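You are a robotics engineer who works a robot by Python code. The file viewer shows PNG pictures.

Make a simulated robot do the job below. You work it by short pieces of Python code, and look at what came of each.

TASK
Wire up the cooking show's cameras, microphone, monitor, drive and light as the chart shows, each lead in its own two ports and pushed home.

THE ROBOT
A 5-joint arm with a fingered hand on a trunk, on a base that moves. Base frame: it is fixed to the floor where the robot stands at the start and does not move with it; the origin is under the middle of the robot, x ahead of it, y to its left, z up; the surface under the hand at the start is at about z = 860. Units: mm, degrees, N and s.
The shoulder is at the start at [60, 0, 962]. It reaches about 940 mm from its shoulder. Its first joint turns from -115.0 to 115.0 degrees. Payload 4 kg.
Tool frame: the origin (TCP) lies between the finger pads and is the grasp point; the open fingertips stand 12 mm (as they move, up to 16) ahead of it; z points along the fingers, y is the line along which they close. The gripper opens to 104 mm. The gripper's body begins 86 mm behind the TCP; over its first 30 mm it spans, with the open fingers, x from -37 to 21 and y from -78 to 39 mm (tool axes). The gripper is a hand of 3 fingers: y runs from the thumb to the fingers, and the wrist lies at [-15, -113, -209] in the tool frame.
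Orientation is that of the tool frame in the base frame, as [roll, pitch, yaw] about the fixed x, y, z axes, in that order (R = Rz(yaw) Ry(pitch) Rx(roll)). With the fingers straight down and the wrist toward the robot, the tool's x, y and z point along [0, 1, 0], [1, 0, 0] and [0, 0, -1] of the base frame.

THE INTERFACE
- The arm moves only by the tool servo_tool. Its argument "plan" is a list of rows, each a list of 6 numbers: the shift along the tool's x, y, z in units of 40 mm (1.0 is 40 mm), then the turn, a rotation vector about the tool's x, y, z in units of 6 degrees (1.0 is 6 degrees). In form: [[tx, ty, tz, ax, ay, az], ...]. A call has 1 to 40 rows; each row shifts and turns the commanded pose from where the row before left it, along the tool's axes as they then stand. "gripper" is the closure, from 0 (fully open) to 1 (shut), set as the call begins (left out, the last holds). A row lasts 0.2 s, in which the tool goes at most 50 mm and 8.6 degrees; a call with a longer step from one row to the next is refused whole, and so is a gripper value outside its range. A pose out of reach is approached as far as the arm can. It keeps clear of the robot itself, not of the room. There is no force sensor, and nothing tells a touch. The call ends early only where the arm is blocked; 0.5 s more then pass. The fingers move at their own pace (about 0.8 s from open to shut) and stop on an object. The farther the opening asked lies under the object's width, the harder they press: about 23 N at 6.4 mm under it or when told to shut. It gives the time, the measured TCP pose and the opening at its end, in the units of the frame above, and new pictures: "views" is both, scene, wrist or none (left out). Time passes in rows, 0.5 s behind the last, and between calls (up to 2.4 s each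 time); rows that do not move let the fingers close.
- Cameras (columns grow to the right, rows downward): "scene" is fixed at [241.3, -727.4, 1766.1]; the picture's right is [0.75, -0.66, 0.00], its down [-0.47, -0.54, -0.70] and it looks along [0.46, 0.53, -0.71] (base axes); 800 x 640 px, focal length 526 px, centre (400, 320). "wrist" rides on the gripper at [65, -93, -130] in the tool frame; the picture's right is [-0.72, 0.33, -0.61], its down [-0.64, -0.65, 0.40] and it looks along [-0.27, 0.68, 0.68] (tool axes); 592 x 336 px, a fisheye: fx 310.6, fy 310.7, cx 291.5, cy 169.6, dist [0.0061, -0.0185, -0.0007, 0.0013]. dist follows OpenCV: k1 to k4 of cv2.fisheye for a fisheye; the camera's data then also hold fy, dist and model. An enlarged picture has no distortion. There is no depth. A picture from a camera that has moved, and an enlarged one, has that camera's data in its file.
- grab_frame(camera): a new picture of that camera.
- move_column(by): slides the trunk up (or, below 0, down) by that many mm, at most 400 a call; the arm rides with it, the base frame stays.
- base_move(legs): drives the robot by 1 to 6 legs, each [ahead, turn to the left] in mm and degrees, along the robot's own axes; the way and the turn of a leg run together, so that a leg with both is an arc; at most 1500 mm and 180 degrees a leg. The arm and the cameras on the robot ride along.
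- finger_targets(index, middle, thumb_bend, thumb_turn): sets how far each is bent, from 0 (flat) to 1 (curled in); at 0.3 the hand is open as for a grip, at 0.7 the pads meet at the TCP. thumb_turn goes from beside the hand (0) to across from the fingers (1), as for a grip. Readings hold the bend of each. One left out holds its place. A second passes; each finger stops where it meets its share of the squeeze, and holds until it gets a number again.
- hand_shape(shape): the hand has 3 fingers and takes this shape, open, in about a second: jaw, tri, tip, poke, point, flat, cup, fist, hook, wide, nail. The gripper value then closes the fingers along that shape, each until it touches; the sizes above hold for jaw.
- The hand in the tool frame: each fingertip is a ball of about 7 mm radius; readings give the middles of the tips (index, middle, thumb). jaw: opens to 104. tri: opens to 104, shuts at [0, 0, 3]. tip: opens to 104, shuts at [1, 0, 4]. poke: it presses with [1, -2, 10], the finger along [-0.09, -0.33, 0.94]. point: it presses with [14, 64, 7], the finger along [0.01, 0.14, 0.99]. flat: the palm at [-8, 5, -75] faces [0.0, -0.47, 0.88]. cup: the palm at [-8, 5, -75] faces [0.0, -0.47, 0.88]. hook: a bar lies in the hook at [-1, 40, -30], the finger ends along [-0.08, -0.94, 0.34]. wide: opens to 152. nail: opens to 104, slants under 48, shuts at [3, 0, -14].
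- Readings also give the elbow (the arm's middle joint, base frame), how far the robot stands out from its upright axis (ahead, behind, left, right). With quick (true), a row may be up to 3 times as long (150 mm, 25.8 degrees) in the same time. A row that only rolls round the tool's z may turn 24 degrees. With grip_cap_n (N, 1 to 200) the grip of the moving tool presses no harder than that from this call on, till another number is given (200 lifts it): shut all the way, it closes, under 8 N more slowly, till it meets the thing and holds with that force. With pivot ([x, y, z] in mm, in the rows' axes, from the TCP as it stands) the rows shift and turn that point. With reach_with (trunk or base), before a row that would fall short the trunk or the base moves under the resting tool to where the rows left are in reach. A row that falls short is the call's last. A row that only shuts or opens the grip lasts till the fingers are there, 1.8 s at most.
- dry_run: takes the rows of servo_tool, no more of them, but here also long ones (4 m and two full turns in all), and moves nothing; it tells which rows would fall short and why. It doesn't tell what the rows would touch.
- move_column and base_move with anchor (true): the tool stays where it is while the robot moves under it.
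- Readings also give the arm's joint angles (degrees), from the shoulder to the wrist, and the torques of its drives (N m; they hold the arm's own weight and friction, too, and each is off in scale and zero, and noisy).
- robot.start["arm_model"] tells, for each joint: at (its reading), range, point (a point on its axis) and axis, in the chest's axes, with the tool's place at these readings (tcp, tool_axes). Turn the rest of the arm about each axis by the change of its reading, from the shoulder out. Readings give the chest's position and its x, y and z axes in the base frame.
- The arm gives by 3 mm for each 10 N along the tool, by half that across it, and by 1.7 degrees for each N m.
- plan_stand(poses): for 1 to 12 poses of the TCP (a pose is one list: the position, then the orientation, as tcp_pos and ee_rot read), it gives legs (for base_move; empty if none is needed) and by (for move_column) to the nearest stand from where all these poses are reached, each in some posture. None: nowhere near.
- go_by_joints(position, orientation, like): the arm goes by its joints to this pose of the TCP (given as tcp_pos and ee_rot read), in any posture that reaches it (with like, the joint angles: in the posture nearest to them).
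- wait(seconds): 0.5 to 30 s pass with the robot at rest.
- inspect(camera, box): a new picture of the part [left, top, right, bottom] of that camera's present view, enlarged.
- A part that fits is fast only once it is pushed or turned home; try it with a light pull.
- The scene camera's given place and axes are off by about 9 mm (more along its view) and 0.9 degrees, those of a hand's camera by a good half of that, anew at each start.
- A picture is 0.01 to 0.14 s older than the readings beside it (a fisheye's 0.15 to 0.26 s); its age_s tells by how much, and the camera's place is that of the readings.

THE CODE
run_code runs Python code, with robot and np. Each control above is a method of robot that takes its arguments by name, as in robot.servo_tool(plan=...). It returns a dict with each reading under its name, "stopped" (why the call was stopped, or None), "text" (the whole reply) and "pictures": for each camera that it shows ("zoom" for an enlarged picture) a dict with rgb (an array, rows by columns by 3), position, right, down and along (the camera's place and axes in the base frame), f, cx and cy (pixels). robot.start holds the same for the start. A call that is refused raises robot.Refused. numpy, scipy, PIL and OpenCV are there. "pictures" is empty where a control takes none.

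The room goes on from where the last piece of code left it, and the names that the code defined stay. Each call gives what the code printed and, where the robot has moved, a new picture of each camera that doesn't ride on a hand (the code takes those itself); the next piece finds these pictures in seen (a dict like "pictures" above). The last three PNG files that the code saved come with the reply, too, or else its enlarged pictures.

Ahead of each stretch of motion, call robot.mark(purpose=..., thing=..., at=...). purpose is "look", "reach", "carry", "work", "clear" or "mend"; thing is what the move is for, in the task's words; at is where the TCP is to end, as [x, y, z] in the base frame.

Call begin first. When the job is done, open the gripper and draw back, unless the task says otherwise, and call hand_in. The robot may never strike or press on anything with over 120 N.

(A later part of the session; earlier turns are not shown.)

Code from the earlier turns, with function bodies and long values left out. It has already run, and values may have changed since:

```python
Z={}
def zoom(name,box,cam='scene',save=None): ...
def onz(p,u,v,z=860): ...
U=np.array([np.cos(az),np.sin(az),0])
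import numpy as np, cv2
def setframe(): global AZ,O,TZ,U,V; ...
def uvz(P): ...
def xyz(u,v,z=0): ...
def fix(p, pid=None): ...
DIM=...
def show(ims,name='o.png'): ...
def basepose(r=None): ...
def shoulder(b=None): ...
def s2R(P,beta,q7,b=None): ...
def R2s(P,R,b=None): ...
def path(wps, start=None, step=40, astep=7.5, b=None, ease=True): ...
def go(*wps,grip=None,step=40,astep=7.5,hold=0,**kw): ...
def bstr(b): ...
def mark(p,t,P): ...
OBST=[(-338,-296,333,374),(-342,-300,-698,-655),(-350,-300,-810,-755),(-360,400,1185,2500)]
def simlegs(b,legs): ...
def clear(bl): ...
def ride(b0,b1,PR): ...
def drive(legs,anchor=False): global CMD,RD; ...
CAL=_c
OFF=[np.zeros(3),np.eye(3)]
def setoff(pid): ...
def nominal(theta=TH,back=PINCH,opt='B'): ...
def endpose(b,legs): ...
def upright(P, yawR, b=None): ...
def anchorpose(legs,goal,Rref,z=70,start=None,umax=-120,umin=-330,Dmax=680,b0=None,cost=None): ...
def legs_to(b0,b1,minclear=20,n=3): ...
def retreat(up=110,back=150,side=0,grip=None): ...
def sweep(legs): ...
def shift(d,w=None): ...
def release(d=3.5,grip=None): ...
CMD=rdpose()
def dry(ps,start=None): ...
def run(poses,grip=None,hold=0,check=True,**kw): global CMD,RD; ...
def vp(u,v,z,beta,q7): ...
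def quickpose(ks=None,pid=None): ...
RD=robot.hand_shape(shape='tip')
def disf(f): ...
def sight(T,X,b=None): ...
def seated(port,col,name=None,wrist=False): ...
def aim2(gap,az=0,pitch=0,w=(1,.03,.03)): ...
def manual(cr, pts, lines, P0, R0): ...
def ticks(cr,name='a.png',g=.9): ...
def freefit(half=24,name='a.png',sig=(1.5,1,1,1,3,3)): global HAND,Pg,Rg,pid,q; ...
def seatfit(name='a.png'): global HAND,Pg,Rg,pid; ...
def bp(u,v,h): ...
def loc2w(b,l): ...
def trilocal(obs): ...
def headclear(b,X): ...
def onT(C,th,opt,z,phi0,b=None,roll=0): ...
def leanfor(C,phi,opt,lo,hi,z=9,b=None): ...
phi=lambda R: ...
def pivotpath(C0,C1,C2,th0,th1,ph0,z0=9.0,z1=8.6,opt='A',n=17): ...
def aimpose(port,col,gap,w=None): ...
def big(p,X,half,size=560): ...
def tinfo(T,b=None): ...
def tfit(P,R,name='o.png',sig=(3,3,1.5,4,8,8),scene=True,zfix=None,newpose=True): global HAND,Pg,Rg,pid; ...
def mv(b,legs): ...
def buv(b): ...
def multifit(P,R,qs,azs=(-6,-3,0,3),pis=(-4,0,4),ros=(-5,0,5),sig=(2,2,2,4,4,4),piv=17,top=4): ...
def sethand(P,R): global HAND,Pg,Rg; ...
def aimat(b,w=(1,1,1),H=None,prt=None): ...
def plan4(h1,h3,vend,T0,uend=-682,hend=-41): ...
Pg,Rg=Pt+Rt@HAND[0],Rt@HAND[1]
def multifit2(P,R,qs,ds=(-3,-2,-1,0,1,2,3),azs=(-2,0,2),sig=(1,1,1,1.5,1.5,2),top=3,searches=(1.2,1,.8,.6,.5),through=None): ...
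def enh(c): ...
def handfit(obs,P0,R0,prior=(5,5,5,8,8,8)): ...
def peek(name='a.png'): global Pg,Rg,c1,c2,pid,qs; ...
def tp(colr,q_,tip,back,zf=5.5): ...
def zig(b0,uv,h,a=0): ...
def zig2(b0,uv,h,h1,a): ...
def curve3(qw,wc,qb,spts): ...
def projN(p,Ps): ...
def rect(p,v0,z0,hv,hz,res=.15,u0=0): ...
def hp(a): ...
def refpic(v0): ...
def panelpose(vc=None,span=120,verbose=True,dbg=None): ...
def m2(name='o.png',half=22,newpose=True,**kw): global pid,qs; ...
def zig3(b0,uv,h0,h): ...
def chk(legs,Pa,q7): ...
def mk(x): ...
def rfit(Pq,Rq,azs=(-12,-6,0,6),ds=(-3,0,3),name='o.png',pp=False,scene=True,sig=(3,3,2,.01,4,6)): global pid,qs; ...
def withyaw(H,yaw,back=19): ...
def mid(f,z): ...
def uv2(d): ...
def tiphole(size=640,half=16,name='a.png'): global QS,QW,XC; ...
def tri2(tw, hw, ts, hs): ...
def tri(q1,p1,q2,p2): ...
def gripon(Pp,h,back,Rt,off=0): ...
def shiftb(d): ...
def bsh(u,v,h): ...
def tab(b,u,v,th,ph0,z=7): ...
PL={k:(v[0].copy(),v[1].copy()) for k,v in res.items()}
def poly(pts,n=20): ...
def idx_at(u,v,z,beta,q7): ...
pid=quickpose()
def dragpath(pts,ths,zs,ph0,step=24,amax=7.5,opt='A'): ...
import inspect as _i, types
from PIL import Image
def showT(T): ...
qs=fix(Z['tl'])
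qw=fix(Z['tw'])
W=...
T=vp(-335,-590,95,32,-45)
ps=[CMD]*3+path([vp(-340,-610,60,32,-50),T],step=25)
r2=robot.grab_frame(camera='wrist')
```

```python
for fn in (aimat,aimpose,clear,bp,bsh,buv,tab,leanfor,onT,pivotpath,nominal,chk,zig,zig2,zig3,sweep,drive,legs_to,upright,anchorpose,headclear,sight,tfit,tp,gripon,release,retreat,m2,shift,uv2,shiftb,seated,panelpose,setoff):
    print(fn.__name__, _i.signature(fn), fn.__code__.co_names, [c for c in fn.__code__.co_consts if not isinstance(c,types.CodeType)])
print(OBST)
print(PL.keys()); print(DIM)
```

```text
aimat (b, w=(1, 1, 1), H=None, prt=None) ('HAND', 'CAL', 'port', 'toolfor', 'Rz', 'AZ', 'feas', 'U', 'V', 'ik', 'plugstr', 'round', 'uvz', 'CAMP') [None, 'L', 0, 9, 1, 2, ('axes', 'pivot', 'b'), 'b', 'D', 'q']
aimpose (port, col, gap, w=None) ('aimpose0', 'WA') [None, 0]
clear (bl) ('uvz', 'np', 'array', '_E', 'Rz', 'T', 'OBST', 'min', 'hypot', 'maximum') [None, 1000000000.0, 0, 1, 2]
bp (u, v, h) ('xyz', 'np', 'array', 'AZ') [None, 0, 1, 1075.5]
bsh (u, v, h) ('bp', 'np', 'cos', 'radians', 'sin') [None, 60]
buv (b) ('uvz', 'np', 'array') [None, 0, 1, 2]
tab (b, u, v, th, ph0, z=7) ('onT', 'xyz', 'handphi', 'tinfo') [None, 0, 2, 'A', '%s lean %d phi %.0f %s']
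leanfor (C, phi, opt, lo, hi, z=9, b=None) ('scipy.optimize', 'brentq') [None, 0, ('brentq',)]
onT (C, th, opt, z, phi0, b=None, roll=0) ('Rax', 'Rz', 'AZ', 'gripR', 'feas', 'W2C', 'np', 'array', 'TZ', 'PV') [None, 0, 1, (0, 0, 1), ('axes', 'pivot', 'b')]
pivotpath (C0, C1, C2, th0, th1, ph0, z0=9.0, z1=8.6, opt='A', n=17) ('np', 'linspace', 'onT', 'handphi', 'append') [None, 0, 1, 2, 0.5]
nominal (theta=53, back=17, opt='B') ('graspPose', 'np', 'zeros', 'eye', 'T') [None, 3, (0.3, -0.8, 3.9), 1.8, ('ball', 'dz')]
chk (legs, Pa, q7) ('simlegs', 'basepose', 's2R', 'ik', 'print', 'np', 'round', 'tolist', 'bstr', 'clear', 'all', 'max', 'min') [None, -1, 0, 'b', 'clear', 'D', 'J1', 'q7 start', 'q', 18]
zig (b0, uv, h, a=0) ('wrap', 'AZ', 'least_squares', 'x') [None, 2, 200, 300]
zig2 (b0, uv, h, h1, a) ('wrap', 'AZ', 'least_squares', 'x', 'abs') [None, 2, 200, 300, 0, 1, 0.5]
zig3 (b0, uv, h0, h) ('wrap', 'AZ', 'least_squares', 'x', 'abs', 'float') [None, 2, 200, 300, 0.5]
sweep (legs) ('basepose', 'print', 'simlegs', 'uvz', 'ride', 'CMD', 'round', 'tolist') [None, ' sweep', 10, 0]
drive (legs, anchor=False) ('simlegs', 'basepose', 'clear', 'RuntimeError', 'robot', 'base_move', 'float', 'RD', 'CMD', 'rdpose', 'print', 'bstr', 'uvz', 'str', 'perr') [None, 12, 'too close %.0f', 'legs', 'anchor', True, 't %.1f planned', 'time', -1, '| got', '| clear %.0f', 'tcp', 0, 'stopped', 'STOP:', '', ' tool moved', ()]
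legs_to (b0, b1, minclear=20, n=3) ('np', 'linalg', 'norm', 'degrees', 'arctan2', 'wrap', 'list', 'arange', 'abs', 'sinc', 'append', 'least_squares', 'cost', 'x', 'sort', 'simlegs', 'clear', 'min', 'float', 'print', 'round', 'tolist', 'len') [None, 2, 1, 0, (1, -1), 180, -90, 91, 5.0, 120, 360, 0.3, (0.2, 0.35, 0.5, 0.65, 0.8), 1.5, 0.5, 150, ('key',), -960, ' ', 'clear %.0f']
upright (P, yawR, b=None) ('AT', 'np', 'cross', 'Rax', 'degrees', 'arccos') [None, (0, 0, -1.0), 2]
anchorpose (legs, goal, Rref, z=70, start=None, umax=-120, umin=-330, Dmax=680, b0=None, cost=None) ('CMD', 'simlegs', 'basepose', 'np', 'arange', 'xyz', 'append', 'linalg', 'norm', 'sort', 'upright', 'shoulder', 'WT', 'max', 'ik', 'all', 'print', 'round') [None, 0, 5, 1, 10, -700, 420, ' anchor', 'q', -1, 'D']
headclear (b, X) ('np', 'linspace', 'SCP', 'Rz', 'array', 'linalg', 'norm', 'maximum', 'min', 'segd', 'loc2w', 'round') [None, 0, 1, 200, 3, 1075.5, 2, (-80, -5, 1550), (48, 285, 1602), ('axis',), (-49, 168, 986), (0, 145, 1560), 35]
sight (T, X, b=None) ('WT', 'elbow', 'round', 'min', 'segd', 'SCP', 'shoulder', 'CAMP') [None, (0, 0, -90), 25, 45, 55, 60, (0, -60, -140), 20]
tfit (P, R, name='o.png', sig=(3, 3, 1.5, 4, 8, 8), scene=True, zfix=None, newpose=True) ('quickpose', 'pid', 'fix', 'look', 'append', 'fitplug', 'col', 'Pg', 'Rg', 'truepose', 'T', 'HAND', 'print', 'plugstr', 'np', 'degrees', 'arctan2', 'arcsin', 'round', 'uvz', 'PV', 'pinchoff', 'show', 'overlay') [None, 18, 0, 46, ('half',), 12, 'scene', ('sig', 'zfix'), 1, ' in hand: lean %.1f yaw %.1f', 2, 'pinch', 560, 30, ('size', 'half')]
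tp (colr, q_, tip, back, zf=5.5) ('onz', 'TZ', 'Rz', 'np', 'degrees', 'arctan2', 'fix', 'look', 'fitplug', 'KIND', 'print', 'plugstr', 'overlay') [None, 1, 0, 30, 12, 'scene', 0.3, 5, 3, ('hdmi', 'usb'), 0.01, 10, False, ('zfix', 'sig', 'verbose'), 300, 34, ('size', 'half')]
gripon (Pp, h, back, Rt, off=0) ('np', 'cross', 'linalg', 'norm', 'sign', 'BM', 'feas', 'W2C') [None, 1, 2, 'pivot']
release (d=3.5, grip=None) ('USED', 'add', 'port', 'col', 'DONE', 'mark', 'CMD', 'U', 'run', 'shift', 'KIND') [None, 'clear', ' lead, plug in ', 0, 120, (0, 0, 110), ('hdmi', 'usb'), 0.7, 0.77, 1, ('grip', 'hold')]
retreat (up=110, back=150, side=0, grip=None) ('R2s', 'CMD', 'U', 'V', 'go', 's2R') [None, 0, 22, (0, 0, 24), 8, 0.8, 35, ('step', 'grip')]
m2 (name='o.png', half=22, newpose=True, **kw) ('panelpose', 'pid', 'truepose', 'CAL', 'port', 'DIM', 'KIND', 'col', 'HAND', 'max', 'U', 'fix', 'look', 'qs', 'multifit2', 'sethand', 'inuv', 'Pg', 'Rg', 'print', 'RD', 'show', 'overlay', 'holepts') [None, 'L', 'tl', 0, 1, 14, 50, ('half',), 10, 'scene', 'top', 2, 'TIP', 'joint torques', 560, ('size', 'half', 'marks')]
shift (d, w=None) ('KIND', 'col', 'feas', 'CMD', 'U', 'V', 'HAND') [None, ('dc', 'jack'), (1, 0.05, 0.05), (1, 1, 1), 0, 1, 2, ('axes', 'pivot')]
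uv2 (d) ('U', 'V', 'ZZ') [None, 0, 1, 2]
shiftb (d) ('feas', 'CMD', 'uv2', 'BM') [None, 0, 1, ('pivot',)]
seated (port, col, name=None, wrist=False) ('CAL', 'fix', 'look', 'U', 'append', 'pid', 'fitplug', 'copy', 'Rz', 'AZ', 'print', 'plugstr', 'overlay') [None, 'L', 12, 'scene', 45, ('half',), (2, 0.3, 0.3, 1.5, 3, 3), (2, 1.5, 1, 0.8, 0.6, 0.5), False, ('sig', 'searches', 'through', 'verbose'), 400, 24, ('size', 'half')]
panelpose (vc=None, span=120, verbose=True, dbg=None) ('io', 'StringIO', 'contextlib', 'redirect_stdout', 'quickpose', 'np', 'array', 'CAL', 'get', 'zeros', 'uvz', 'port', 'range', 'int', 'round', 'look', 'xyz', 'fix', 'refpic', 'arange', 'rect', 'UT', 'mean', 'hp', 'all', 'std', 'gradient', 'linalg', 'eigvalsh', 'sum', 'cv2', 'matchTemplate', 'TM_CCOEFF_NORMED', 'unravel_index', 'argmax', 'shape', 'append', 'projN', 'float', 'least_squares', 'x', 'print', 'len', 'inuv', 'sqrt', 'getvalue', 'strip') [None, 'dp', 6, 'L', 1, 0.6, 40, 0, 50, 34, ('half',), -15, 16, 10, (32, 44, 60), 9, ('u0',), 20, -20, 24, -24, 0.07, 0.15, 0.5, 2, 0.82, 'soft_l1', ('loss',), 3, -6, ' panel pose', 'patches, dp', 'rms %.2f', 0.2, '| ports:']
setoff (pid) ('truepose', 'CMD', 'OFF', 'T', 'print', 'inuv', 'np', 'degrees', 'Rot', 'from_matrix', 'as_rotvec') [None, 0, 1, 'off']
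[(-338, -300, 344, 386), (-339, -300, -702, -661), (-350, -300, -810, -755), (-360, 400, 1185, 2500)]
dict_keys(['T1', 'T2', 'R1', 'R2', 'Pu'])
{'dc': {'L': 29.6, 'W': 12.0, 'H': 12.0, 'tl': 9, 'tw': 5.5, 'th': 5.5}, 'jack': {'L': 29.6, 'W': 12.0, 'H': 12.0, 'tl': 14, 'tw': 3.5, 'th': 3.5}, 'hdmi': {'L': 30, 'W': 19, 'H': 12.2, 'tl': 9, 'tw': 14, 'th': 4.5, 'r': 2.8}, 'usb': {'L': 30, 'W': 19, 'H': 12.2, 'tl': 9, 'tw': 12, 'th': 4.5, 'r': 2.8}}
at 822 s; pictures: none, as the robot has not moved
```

```python
col='red'
Hn=nominal(54,16,'A')
for h in (78,85,90):
  for (prt,us,vs) in [('camA_video',-640,-276),('camA_video',-660,-290),('sw_camA',-640,-567),('sw_camA',-660,-580),('sw_camA',-680,-590)]:
    b=bsh(us,vs,h)
    print(h,prt,bstr(b),'clear %.0f'%clear([b]),'head',headclear(b,CAL['L'][prt]))
    try: print('    ',aimat(b,w=(1,1.3,.85),H=Hn,prt=prt))
    except Exception as e: print(e)
```

```text
78 camA_video u -652 v -335 head 78.0 z 1076 clear 139 head 265
     ('uvz [  0.03 328.19  31.58] az 1.9 pitch -1.8 roll 1.0', 675, array([ 32.,  72.,  42.,   5., -64.]), array([-158.,  229.,   64.]))
78 camA_video u -672 v -349 head 78.0 z 1076 clear 142 head 277
     ('uvz [  0.03 328.22  31.55] az 1.7 pitch -1.6 roll 0.9', 699, array([ 32.,  87.,  13.,  19., -64.]), array([-158.,  230.,   64.]))
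78 sw_camA u -652 v -626 head 78.0 z 1076 clear 0 head 170
     ('uvz [ 0.02 38.33 31.58] az 1.9 pitch -1.8 roll 1.0', 675, array([ 32.,  72.,  41.,   5., -64.]), array([-158.,  -61.,   64.]))
78 sw_camA u -672 v -639 head 78.0 z 1076 clear 9 head 185
     ('uvz [ 0.01 38.36 31.55] az 1.7 pitch -1.6 roll 0.9', 699, array([ 32.,  87.,  13.,  19., -64.]), array([-158.,  -60.,   64.]))
78 sw_camA u -692 v -649 head 78.0 z 1076 clear 28 head 201
     ('uvz [ 0.01 38.4  31.51] az 1.4 pitch -1.3 roll 0.8', 720, array([ 33.,  87.,  13.,  19., -65.]), array([-159.,  -59.,   63.]))
85 camA_video u -645 v -336 head 85.0 z 1076 clear 139 head 249
     ('uvz [  0.03 328.19  31.58] az 1.9 pitch -1.8 roll 1.0', 675, array([ 39.,  72.,  42.,   5., -64.]), array([-158.,  229.,   64.]))
85 camA_video u -665 v -350 head 85.0 z 1076 clear 141 head 261
     ('uvz [  0.03 328.22  31.55] az 1.7 pitch -1.6 roll 0.9', 699, array([ 39.,  87.,  13.,  19., -64.]), array([-158.,  230.,   64.]))
85 sw_camA u -645 v -627 head 85.0 z 1076 clear 0 head 154
     ('uvz [ 0.02 38.33 31.58] az 1.9 pitch -1.8 roll 1.0', 675, array([ 39.,  72.,  41.,   5., -64.]), array([-158.,  -61.,   64.]))
85 sw_camA u -665 v -640 head 85.0 z 1076 clear 0 head 170
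     ('uvz [ 0.01 38.36 31.55] az 1.7 pitch -1.6 roll 0.9', 699, array([ 39.,  87.,  13.,  19., -64.]), array([-158.,  -60.,   64.]))
85 sw_camA u -685 v -650 head 85.0 z 1076 clear 20 head 186
     ('uvz [ 0.01 38.4  31.51] az 1.4 pitch -1.3 roll 0.8', 720, array([ 40.,  87.,  13.,  19., -65.]), array([-159.,  -59.,   63.]))
90 camA_video u -640 v -336 head 90.0 z 1076 clear 139 head 239
     ('uvz [  0.03 328.19  31.58] az 1.9 pitch -1.8 roll 1.0', 675, array([ 44.,  72.,  42.,   5., -64.]), array([-158.,  229.,   64.]))
90 camA_video u -660 v -350 head 90.0 z 1076 clear 140 head 250
     ('uvz [  0.03 328.22  31.55] az 1.7 pitch -1.6 roll 0.9', 699, array([ 44.,  87.,  13.,  19., -64.]), array([-158.,  230.,   64.]))
90 sw_camA u -640 v -627 head 90.0 z 1076 clear 0 head 143
     ('uvz [ 0.02 38.33 31.58] az 1.9 pitch -1.8 roll 1.0', 675, array([ 44.,  72.,  41.,   5., -64.]), array([-158.,  -61.,   64.]))
90 sw_camA u -660 v -640 head 90.0 z 1076 clear 0 head 159
     ('uvz [ 0.01 38.36 31.55] az 1.7 pitch -1.6 roll 0.9', 699, array([ 44.,  87.,  13.,  19., -64.]), array([-158.,  -60.,   64.]))
90 sw_camA u -680 v -650 head 90.0 z 1076 clear 15 head 175
     ('uvz [ 0.01 38.4  31.51] az 1.4 pitch -1.3 roll 0.8', 720, array([ 45.,  87.,  13.,  19., -65.]), array([-159.,  -59.,   63.]))
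at 822 s; pictures: none, as the robot has not moved
```

```python
OFF[0]*=0;OFF[1]=np.eye(3)
qs=fix(Z['rd'])
PR1,RR1,o1=tp('red',qs,(305,535),(312,462),zf=6.1)
PR2,RR2,o2=tp('red',qs,(404,531),(408,459),zf=6.1)
show([o1,o2],'a.png')
PL['R1']=(PR1,RR1); PL['R2']=(PR2,RR2)
cp=[(313,450),(320,380),(324,300),(326,230),(335,175),(355,140),(395,127),(430,140),(443,190),(440,215),(427,250),(421,330),(410,445)]
cpu=np.array([uvz(onz(qs,x,y,TZ+2)) for x,y in cp]); print(np.round(cpu[:,:2]).tolist(), np.linalg.norm(np.diff(cpu,axis=0),axis=1).sum())
pk=[(610,255),(575,275),(550,335),(520,425),(490,505),(455,555),(422,595),(422,630)]
print(np.round([uvz(onz(qs,x,y,TZ+3))[:2] for x,y in pk]).tolist())
b0=basepose(); legs=[[180,29]]; b1=endpose(b0,legs); print(bstr(b1),clear(simlegs(b0,legs)),uvz(shoulder(b1)))
for (P_,R_) in (PL['R1'],PL['R2']):
    C=(P_-16*R_[:,0])[:2]; ph=phi(R_)
    th=leanfor(C,ph,'A',-65,0,b=b1); T=onT(C,th,'A',7.8,ph,b=b1)
    print(np.round(uvz(np.r_[C,TZ])),ph,th,tinfo(T,b1))
tab(b1,-228,172,54,-35); tab(b1,-165,230,54,-30)
```

```text
red uvz [-202.74  180.67    6.02] az -120.7 pitch -0.3 roll 1.5
red uvz [-171.53  162.74    5.95] az -120.8 pitch -0.5 roll 1.9
[[-179.0, 223.0], [-158.0, 259.0], [-134.0, 303.0], [-112.0, 344.0], [-92.0, 376.0], [-74.0, 393.0], [-56.0, 392.0], [-48.0, 376.0], [-60.0, 342.0], [-70.0, 327.0], [-85.0, 310.0], [-111.0, 265.0], [-148.0, 205.0]] 436.94727136465224
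[[-26.0, 264.0], [-44.0, 261.0], [-72.0, 233.0], [-108.0, 191.0], [-140.0, 156.0], [-164.0, 138.0], [-184.0, 126.0], [-193.0, 109.0]]
u -705 v 40 head 81.6 z 1075 172.94694464440988 [-696.74   99.62  215.04]
[-195.  194.    0.] -120.72225789609426 -34.86186712245978 tcp [-195.  193.   12.] D 342 ok True q [ 75.  28. 134. -30.  49.] beta 49 cam [-287.  222.  155.]
[-163.  176.    0.] -120.82528590622861 -31.981298571756227 tcp [-163.  176.   12.] D 375 ok True q [ 77.  29. 127. -24.  46.] beta 47 cam [-252.  211.  156.]
at 822 s; pictures: a.png
```

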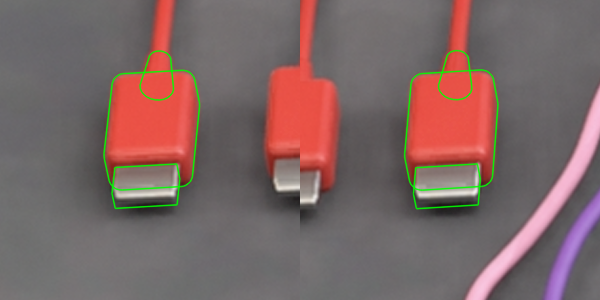

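```python
print(tab(b1,-228,172,54,-35)); print(tab(b1,-165,230,54,-30))
P_,R_=PL['R1']; C0=(P_-16*R_[:,0])[:2]; ph=phi(R_)
th0=leanfor(C0,ph,'A',-65,0,b=b1); G=onT(C0,th0,'A',7.8,ph,b=b1)
Hv=(G[0]+np.array([0,0,85.])-20*U,G[1])
be,q7_,_,_=R2s(*G,b=b1)
Hv=(Hv[0],s2R(Hv[0],be-8,q7_-10,b=b1))
T0=ride(b1,b0,Hv); print(tinfo(T0),tinfo(Hv,b1))
ps=path([T0],step=45); print(len(ps),dry(ps))
```

```text
(-228, 172) lean 54 phi -31 tcp [-231.  174.    8.] D 285 ok True q [ 69.  30. 144. -56. -66.] beta 62 cam [-402.  167.   33.]
(-165, 230) lean 54 phi -26 tcp [-168.  232.    8.] D 357 ok True q [ 65.  34. 131. -47. -66.] beta 62 cam [-338.  211.   33.]
tcp [-271. -228.   97.] D 356 ok True q [ 75.  11. 131.  -3.  39.] beta 41 cam [-321. -157.  246.] tcp [-215.  193.   97.] D 356 ok True q [ 75.  11. 131.  -3.  39.] beta 41 cam [-293.  231.  246.]
10 every row is in reach
at 822 s; pictures: scene
```

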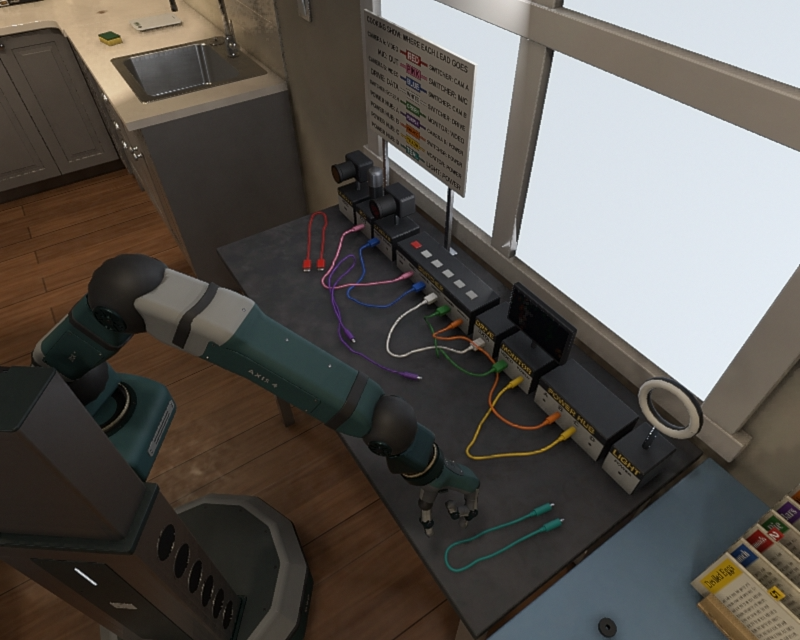

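```python
mark('reach','red lead, first plug',G[0])
run(ps,grip=0.725)
drive(legs)
OFF[0]*=0;OFF[1]=np.eye(3)
print(tinfo(CMD))
port='sw_camA'
quickpose()
setoff(pid)
```

```text
t 824.9 tcp uvz [-270.98 -230.18   99.13] err [ 0.25 -2.26  2.28] [-0.25 -0.18 -0.1 ] late [ 2.03 -0.84 -0.7 ] w 26.9 
t 826.9 planned u -706 v 40 head 81.6 z 1075 | got u -704 v 41 head 81.3 z 1075 | clear 173 tcp [-212.64  192.12  100.32] 
tcp [-213.  192.  100.] D 356 ok True q [ 74.  10. 131.  -3.  39.] beta 41 cam [-291.  231.  249.]
 pose 251 2 ports, dp [ 0.7  -0.67 -0.29  0.02 -0.   -0.06] max res 0.2
off [0. 0. 0.] [0. 0. 0.]
at 827 s; pictures: scene, 4010_zoom.png, 4011_zoom.png, 4012_zoom.png
```

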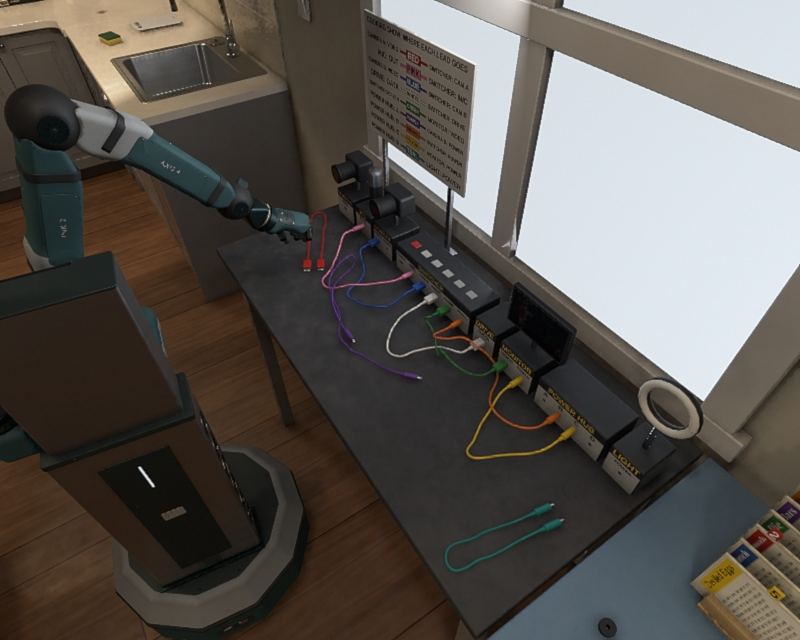

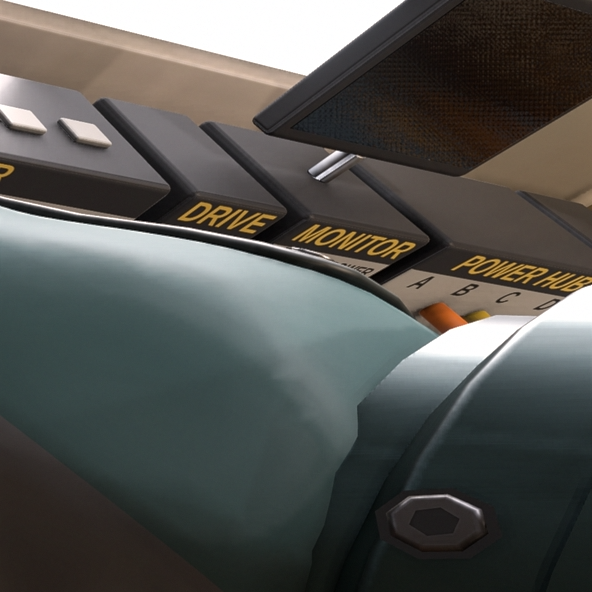

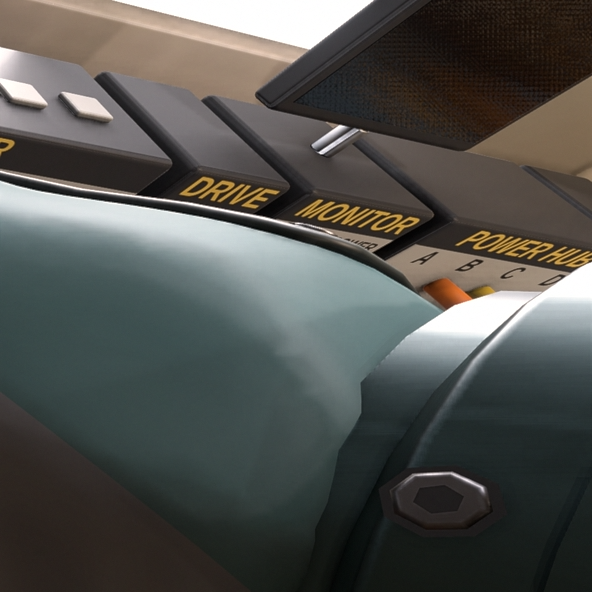

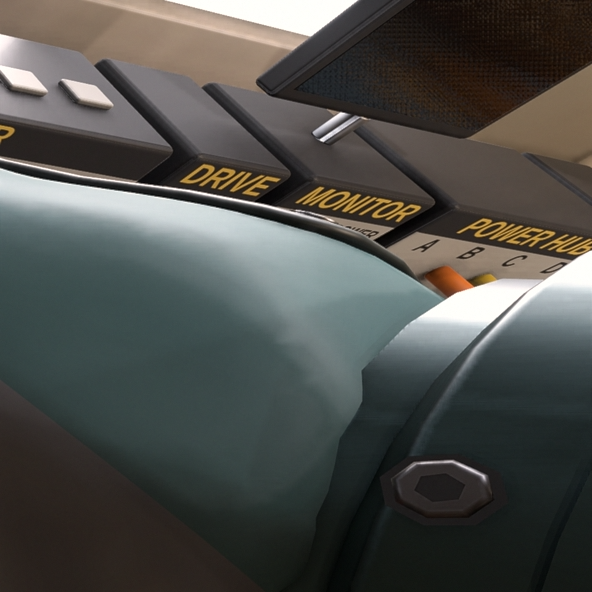

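```python
tfit(*PL['R1'],name='a.png',zfix=None,newpose=False,sig=(3,3,0.5,1,1,6))
r2=robot.grab_frame(camera='wrist')
Image.fromarray(r2['pictures']['wrist']['rgb']).resize((1184,672)).save('/tmp/w.png')
```

```text
fit red n [62, 80] inl [62, 42] med [0.03, 0.28] d [-1.64 -0.62 -1.7  -0.1  -0.05  0.44] sd [0.07 0.05 0.13 0.88 0.65 0.3 ]
uvz [-202.3   182.31    4.32] az -120.3 pitch -0.2 roll 1.4  in hand: lean -24.0 yaw -6.7 [-44.   17.5  84.7] pinch [-213.16  192.63   96.18]
 tips (back, y, above axis) [[7.4, 2.8, 91.9], [2.3, -40.2, 92.0]]
at 827 s; pictures: a.png, w.png
```

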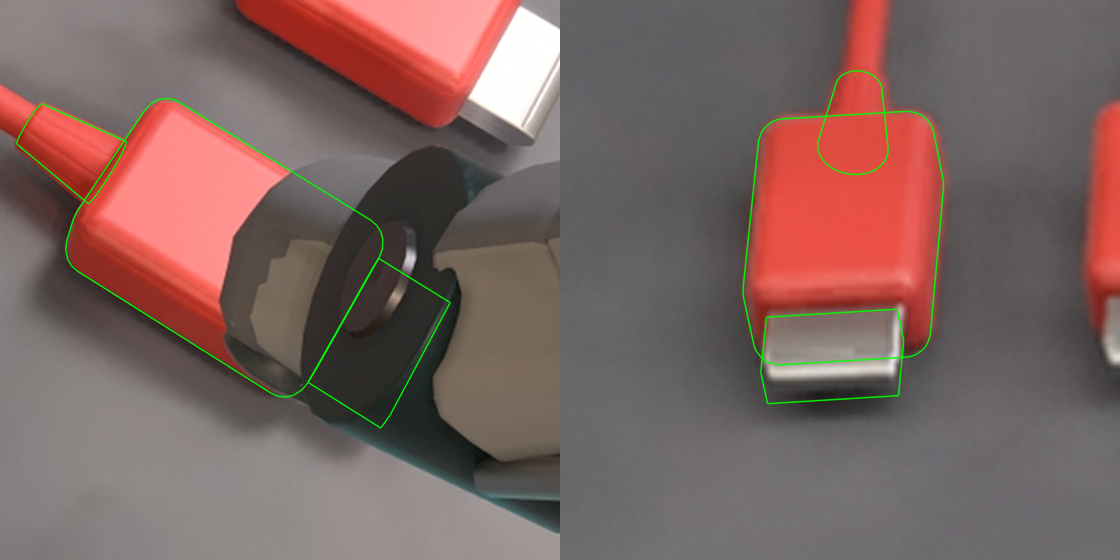

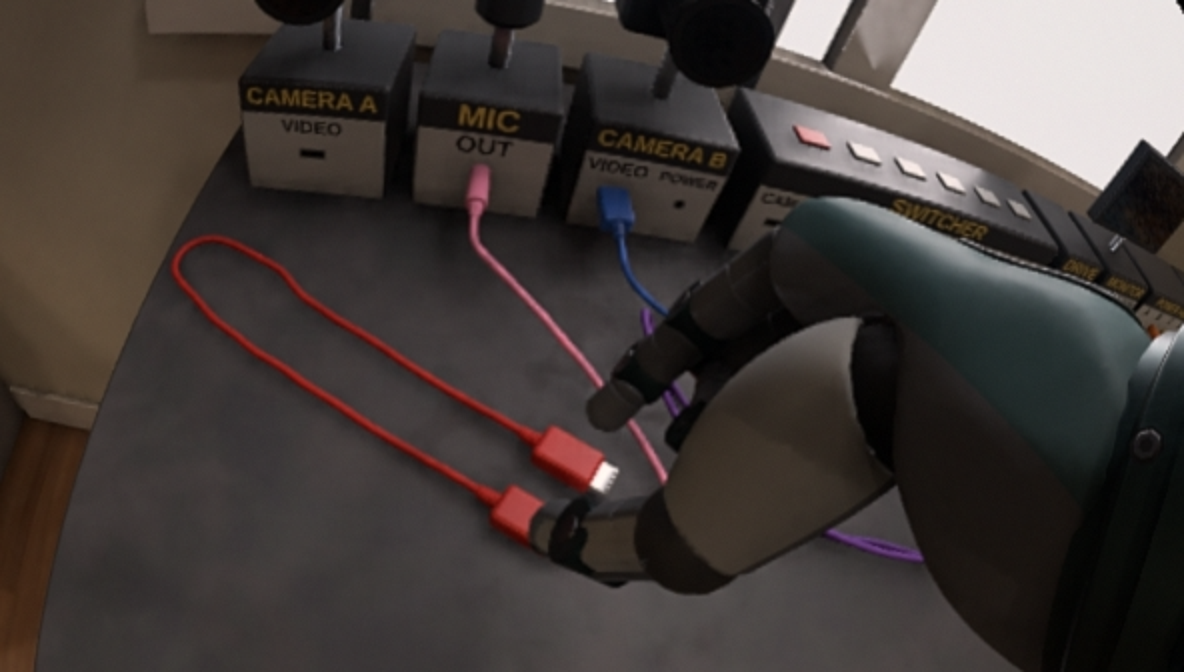

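```python
pid=251
setoff(pid)
tfit(*PL['R1'],name='a.png',newpose=False,sig=(3,3,0.5,1,1,6))
P_=Pg.copy(); R_=Rg.copy(); ph=phi(R_)
C0=(P_-16*R_[:,0]-1.3*R_[:,1])[:2]
th0=leanfor(C0,ph,'A',-65,0); G=onT(C0,th0,'A',7.8,ph); print(th0,tinfo(G))
Ga=(G[0]+np.array([0,0,22.]),G[1])
go(Ga,grip=0.74,step=25,hold=2)
tfit(P_,R_,name='a.png',sig=(2,2,0.5,1,1,4))
```

```text
off [ 0.79 -0.56 -0.29] [ 0.02 -0.   -0.06]
 fit red n [62, 79] inl [62, 76] med [0.04, 0.13] d [-1.35 -0.17 -0.82  0.5  -0.53  0.23] sd [0.07 0.05 0.12 0.83 0.61 0.27]
uvz [-202.13  181.88    5.34] az -120.5 pitch 0.3 roll 2.0  in hand: lean -24.5 yaw -6.9 [-43.6  16.9  83.5] pinch [-212.37  192.07   95.89]
 tips (back, y, above axis) [[6.8, 3.4, 90.6], [1.6, -39.6, 90.8]]
-34.95195773625291 tcp [-196.  196.   12.] D 339 ok True q [ 75.  27. 134. -31.  49.] beta 49 cam [-288.  224.  155.]
t 828.4 tcp uvz [-196.16  195.27   33.35] err [-0.17 -0.49 -0.79] [-0.09  0.   -0.09] late [ 0.92 -0.16  0.22] w 25.6 
 pose 252 5 ports, dp [ 0.53 -0.9   0.45  0.03 -0.03  0.04] max res 0.7
 fit red n [44, 76] inl [42, 59] med [0.02, 0.09] d [ 0.35  0.11  0.05  0.05 -0.18  0.22] sd [0.07 0.05 0.1  0.9  0.58 0.33]
uvz [-202.17  181.49    5.45] az -120.3 pitch 0.5 roll 2.0  in hand: lean -35.4 yaw 0.3 [-28.2   0.8  14.9] pinch [-195.42  195.57   29.75]
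 tips (back, y, above axis) [[16.3, 19.5, 25.4], [16.4, -22.6, 26.1]]
at 828 s; pictures: scene, a.png
```

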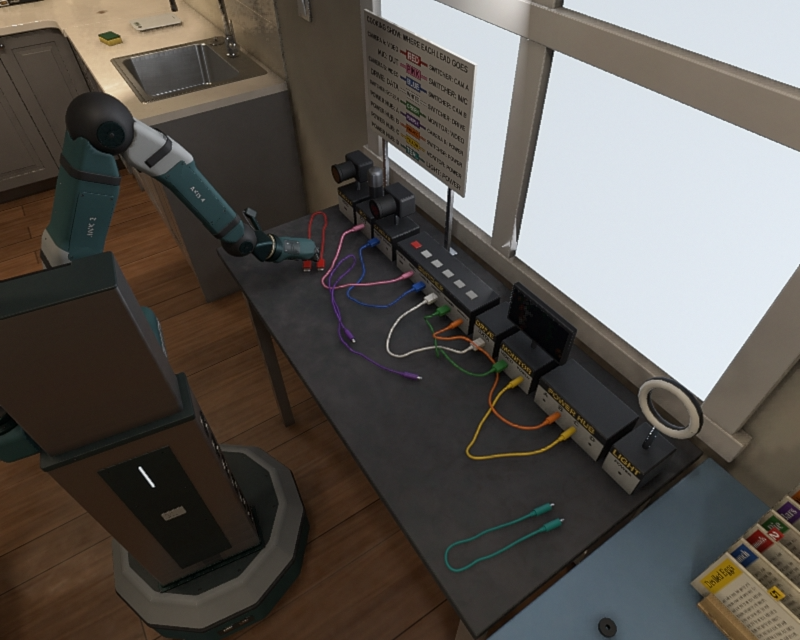

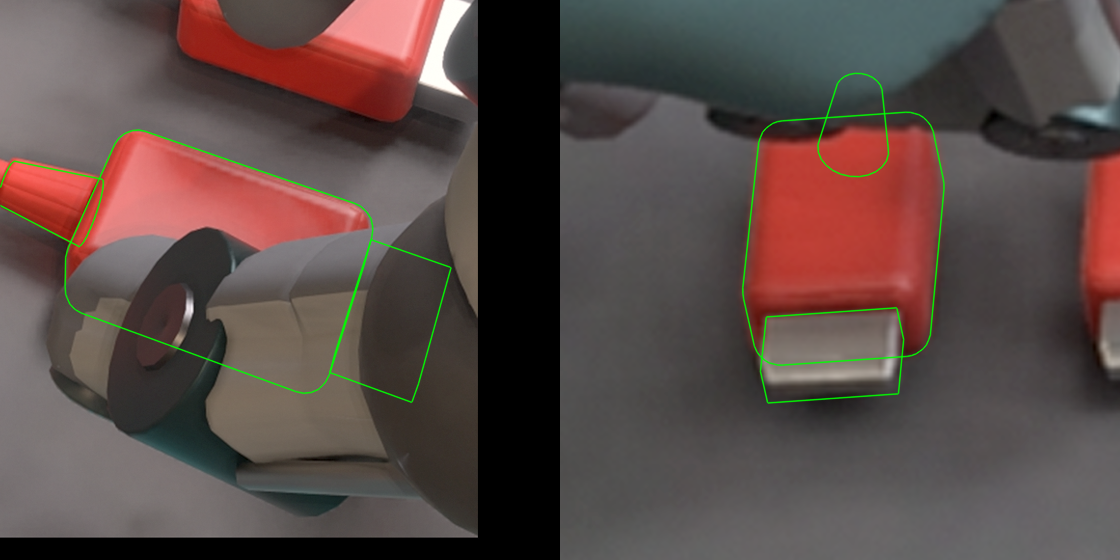

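```python
setoff(pid)
P_=Pg.copy(); R_=Rg.copy(); ph=phi(R_)
C0=(P_-16*R_[:,0]-2.0*R_[:,1])[:2]
th0=leanfor(C0,ph,'A',-65,0); G=onT(C0,th0,'A',7.8,ph)
go(G,step=9,hold=1)
run([CMD]*3,grip=1.0,grip_cap_n=5,hold=1)
tfit(P_,R_,name='a.png',sig=(2,2,0.5,1,1,4),scene=False)
print(RD['joint torques'])
```

```text
off [ 0.49 -1.31 -0.34] [-0.06 -0.01 -0.05]
t 829.8 tcp uvz [-196.94  196.35   11.89] err [-0.56 -0.16 -0.31] [ 0.14 -0.18 -0.17] late [2.2  0.02 0.85] w 27.4 
t 831.1 tcp uvz [-197.02  196.68   11.54] err [-0.63  0.16 -0.66] [ 0.13 -0.09 -0.17] late [2.16 0.15 0.81] w 16.7 
 pose 253 4 ports, dp [ 0.38 -0.05  0.68 -0.01 -0.03  0.04] max res 0.3
 fit red n [48] inl [48] med [0.04] d [-0.05 -3.13 -0.4  -0.07  0.03 -0.97] sd [0.12 0.31 0.46 0.98 0.82 0.61]
uvz [-205.05  183.23    4.92] az -121.3 pitch 0.4 roll 2.0  in hand: lean -35.4 yaw -0.8 [-17.2  -0.4  -3.1] pinch [-196.56  197.8     8.17]
 tips (back, y, above axis) [[18.2, 14.3, 4.8], [18.2, -14.2, 5.8]]
[0.43, -9.49, 1.26, -2.34, 0.05, -0.37, -0.22]
at 831 s; pictures: scene, a.png
```

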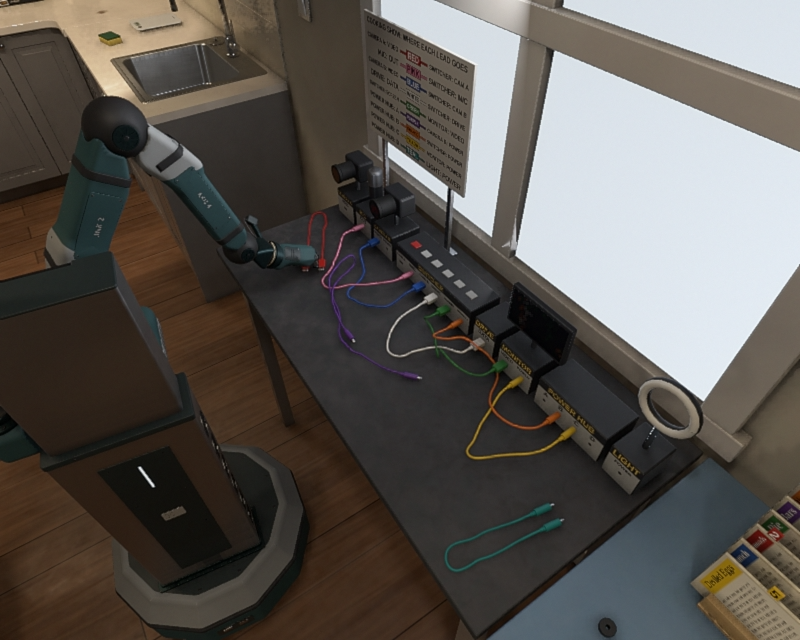

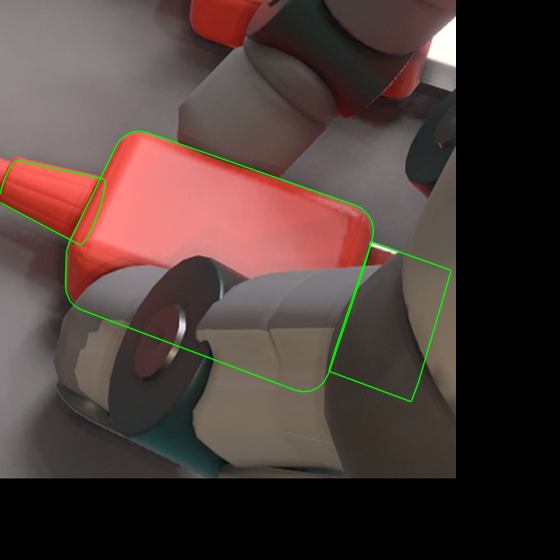

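```python
setoff(pid)
C0=(Pg-18*Rg[:,0])[:2]; ph=phi(Rg)
C1=xyz(-228,202)[:2]; C2=xyz(-234,182)[:2]
ps=pivotpath(C0,C1,C2,th0,45,ph,z0=7.0,z1=7.8,n=20)
from scipy.spatial.transform import Rotation as Rot
def rowsz(ps,start=None):
    a=[start or CMD]+list(ps)
    return np.round([np.degrees(Rot.from_matrix(a[i][1].T@a[i+1][1]).magnitude()) for i in range(len(a)-1)],1), np.round([np.linalg.norm(a[i][0]-a[i+1][0]) for i in range(len(a)-1)],1)
print(rowsz(ps),tinfo(ps[-1]),dry(ps))
mark('work','red lead, first plug (turn it toward the ports)',ps[-1][0])
run(ps,grip_cap_n=3.5,hold=2)
zoom('rd',[275,195,365,285]); Image.fromarray(Z['rd']['rgb']).save('/tmp/b.png')
r2=robot.grab_frame(camera='wrist')
Image.fromarray(r2['pictures']['wrist']['rgb']).resize((1184,672)).save('/tmp/w.png')
```

```text
off [-0.25  0.17  0.03] [ 0.1  -0.14 -0.13]
(array([5.5, 5.4, 5.7, 6. , 6.3, 6.6, 6.8, 7. , 7. , 7. , 6.9, 6.6, 6.3, 6. , 5.7, 5.4, 5.1, 4.8, 4.6, 4.5]), array([4.3, 4.2, 3.9, 3.7, 3.4, 3.2, 2.9, 2.7, 2.5, 2.3, 2.2, 2.1, 2. , 2.1, 2.1, 2.2, 2.4, 2.6, 2.8, 3.1])) tcp [-237.  184.    9.] D 294 ok True q [ 68.  25. 143. -43. -59.] beta 56 cam [-403.  182.   57.] every row is in reach
t 835.6 tcp uvz [-239.09  184.57    9.56] err [-2.45  0.2   0.09] [ 0.07 -0.1  -0.03] late [-0.63 -0.91 -1.38] w 15.5
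at 836 s; pictures: scene, rd.png, b.png, w.png
```

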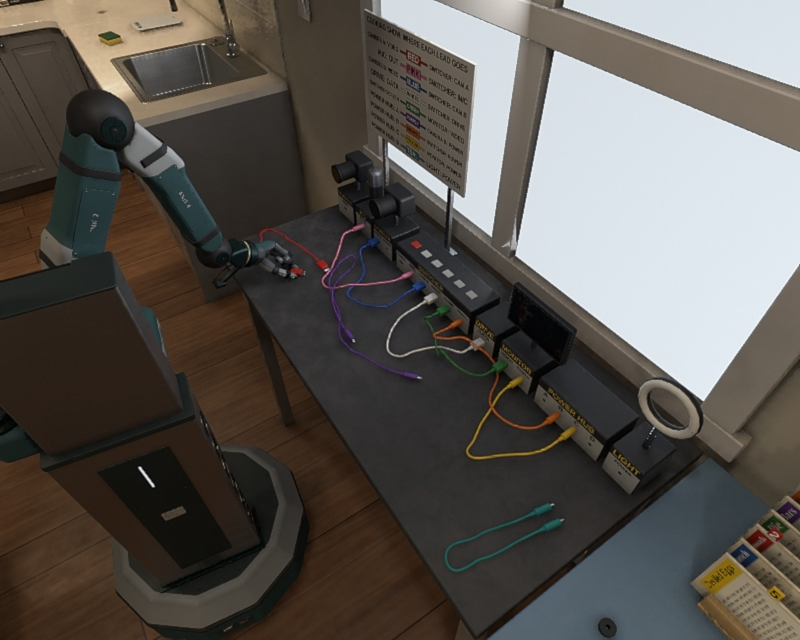

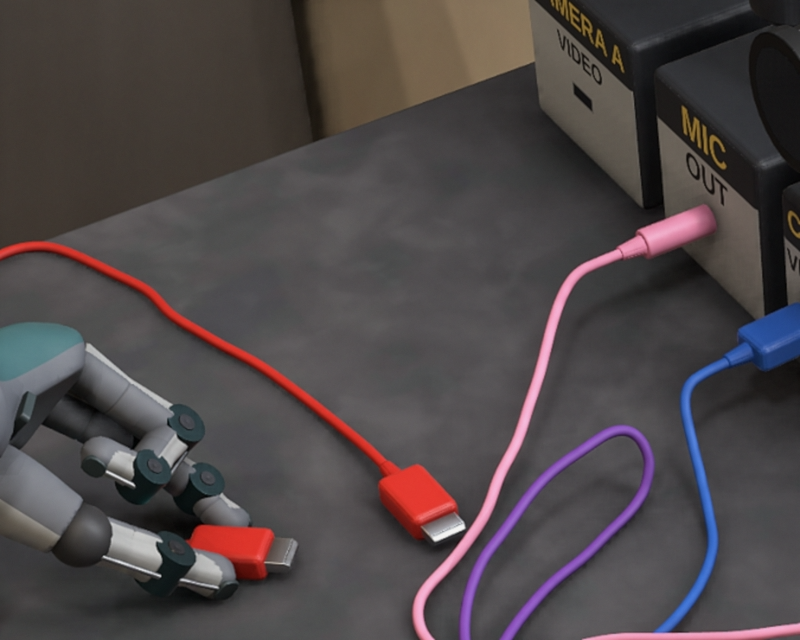

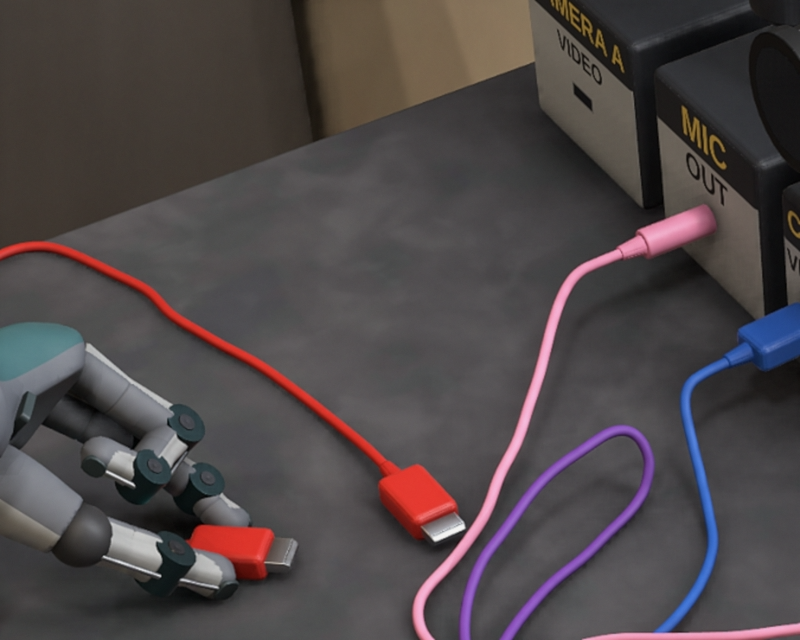

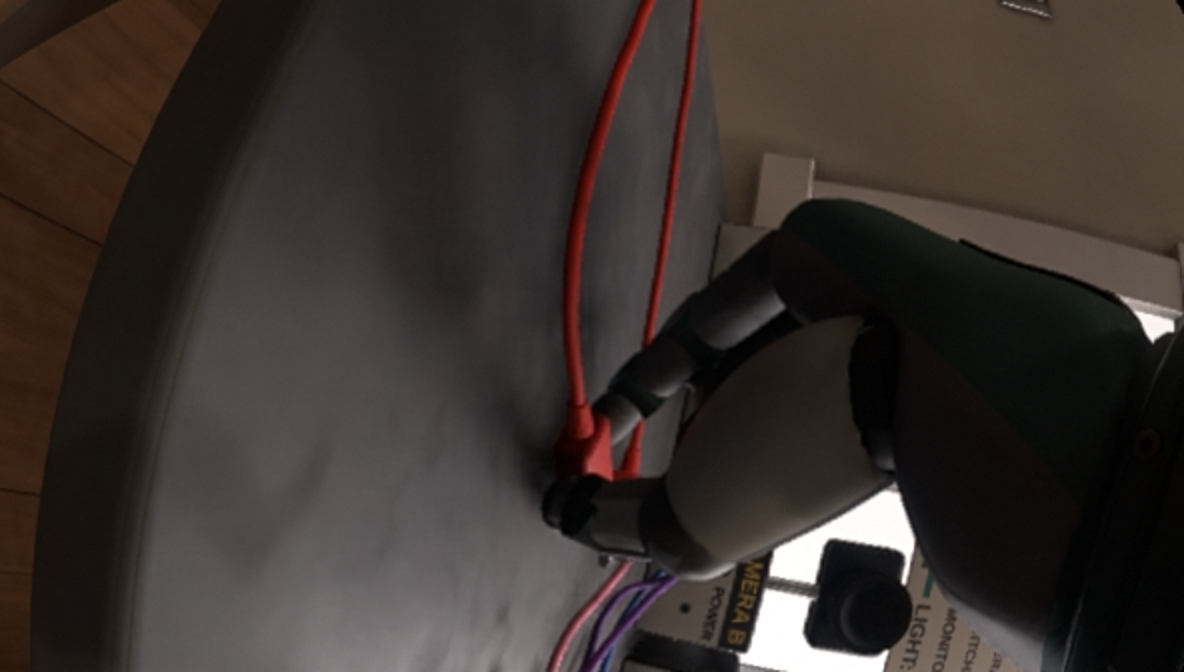

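```python
qs=fix(Z['rd'])
P2,R2_,o2=tp('red',qs,(447,533),(398,472),zf=6.1)
ph2=phi(R2_); C0=(P2-16*R2_[:,0])[:2]
th0=leanfor(C0,ph2,'A',-65,50); G=onT(C0,th0,'A',7.8,ph2); print(th0,tinfo(G))
mark('reach','red lead, second plug',G[0])
up=(CMD[0]+np.array([0,0,28.]),CMD[1])
Ga=(G[0]+np.array([0,0,36.]),G[1])
ps=[CMD]*2+path([up,Ga],step=25)
print(len(ps),dry(ps))
run(ps,grip=0.725,hold=2)
zoom('rd',[255,195,365,295]); Image.fromarray(Z['rd']['rgb']).save('/tmp/b.png')
tfit(P2,R2_,name='a.png',sig=(4,4,0.5,1,1,8))
```

```text
red uvz [-161.76  153.94    6.13] az -88.0 pitch 0.1 roll -0.6
-2.89834261440509 tcp [-162.  171.   12.] D 424 ok True q [ 76.  29. 117.  -3.   5.] beta 37 cam [-257.  225.  145.]
14 every row is in reach
t 839.6 tcp uvz [-161.07  173.74   46.32] err [ 0.53  2.66 -1.43] [0.02 0.04 0.03] late [ 0.36  0.98 -0.52] w 27.8 
 pose 254 0 ports, dp [0. 0. 0. 0. 0. 0.] max res 0.0
 fit red n [69, 78] inl [68, 39] med [0.08, 0.3] d [-1.85 -0.23 -1.19  0.01 -0.35  5.7 ] sd [0.07 0.09 0.17 0.91 0.7  0.46]
uvz [-160.57  155.91    5.01] az -82.3 pitch 0.4 roll -0.6  in hand: lean -3.2 yaw 5.7 [-19.8  -0.   40.4] pinch [-161.54  172.42   42.35]
 tips (back, y, above axis) [[15.5, 21.8, 36.1], [19.6, -22.5, 37.8]]
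at 840 s; pictures: scene, rd.png, b.png, a.png
```

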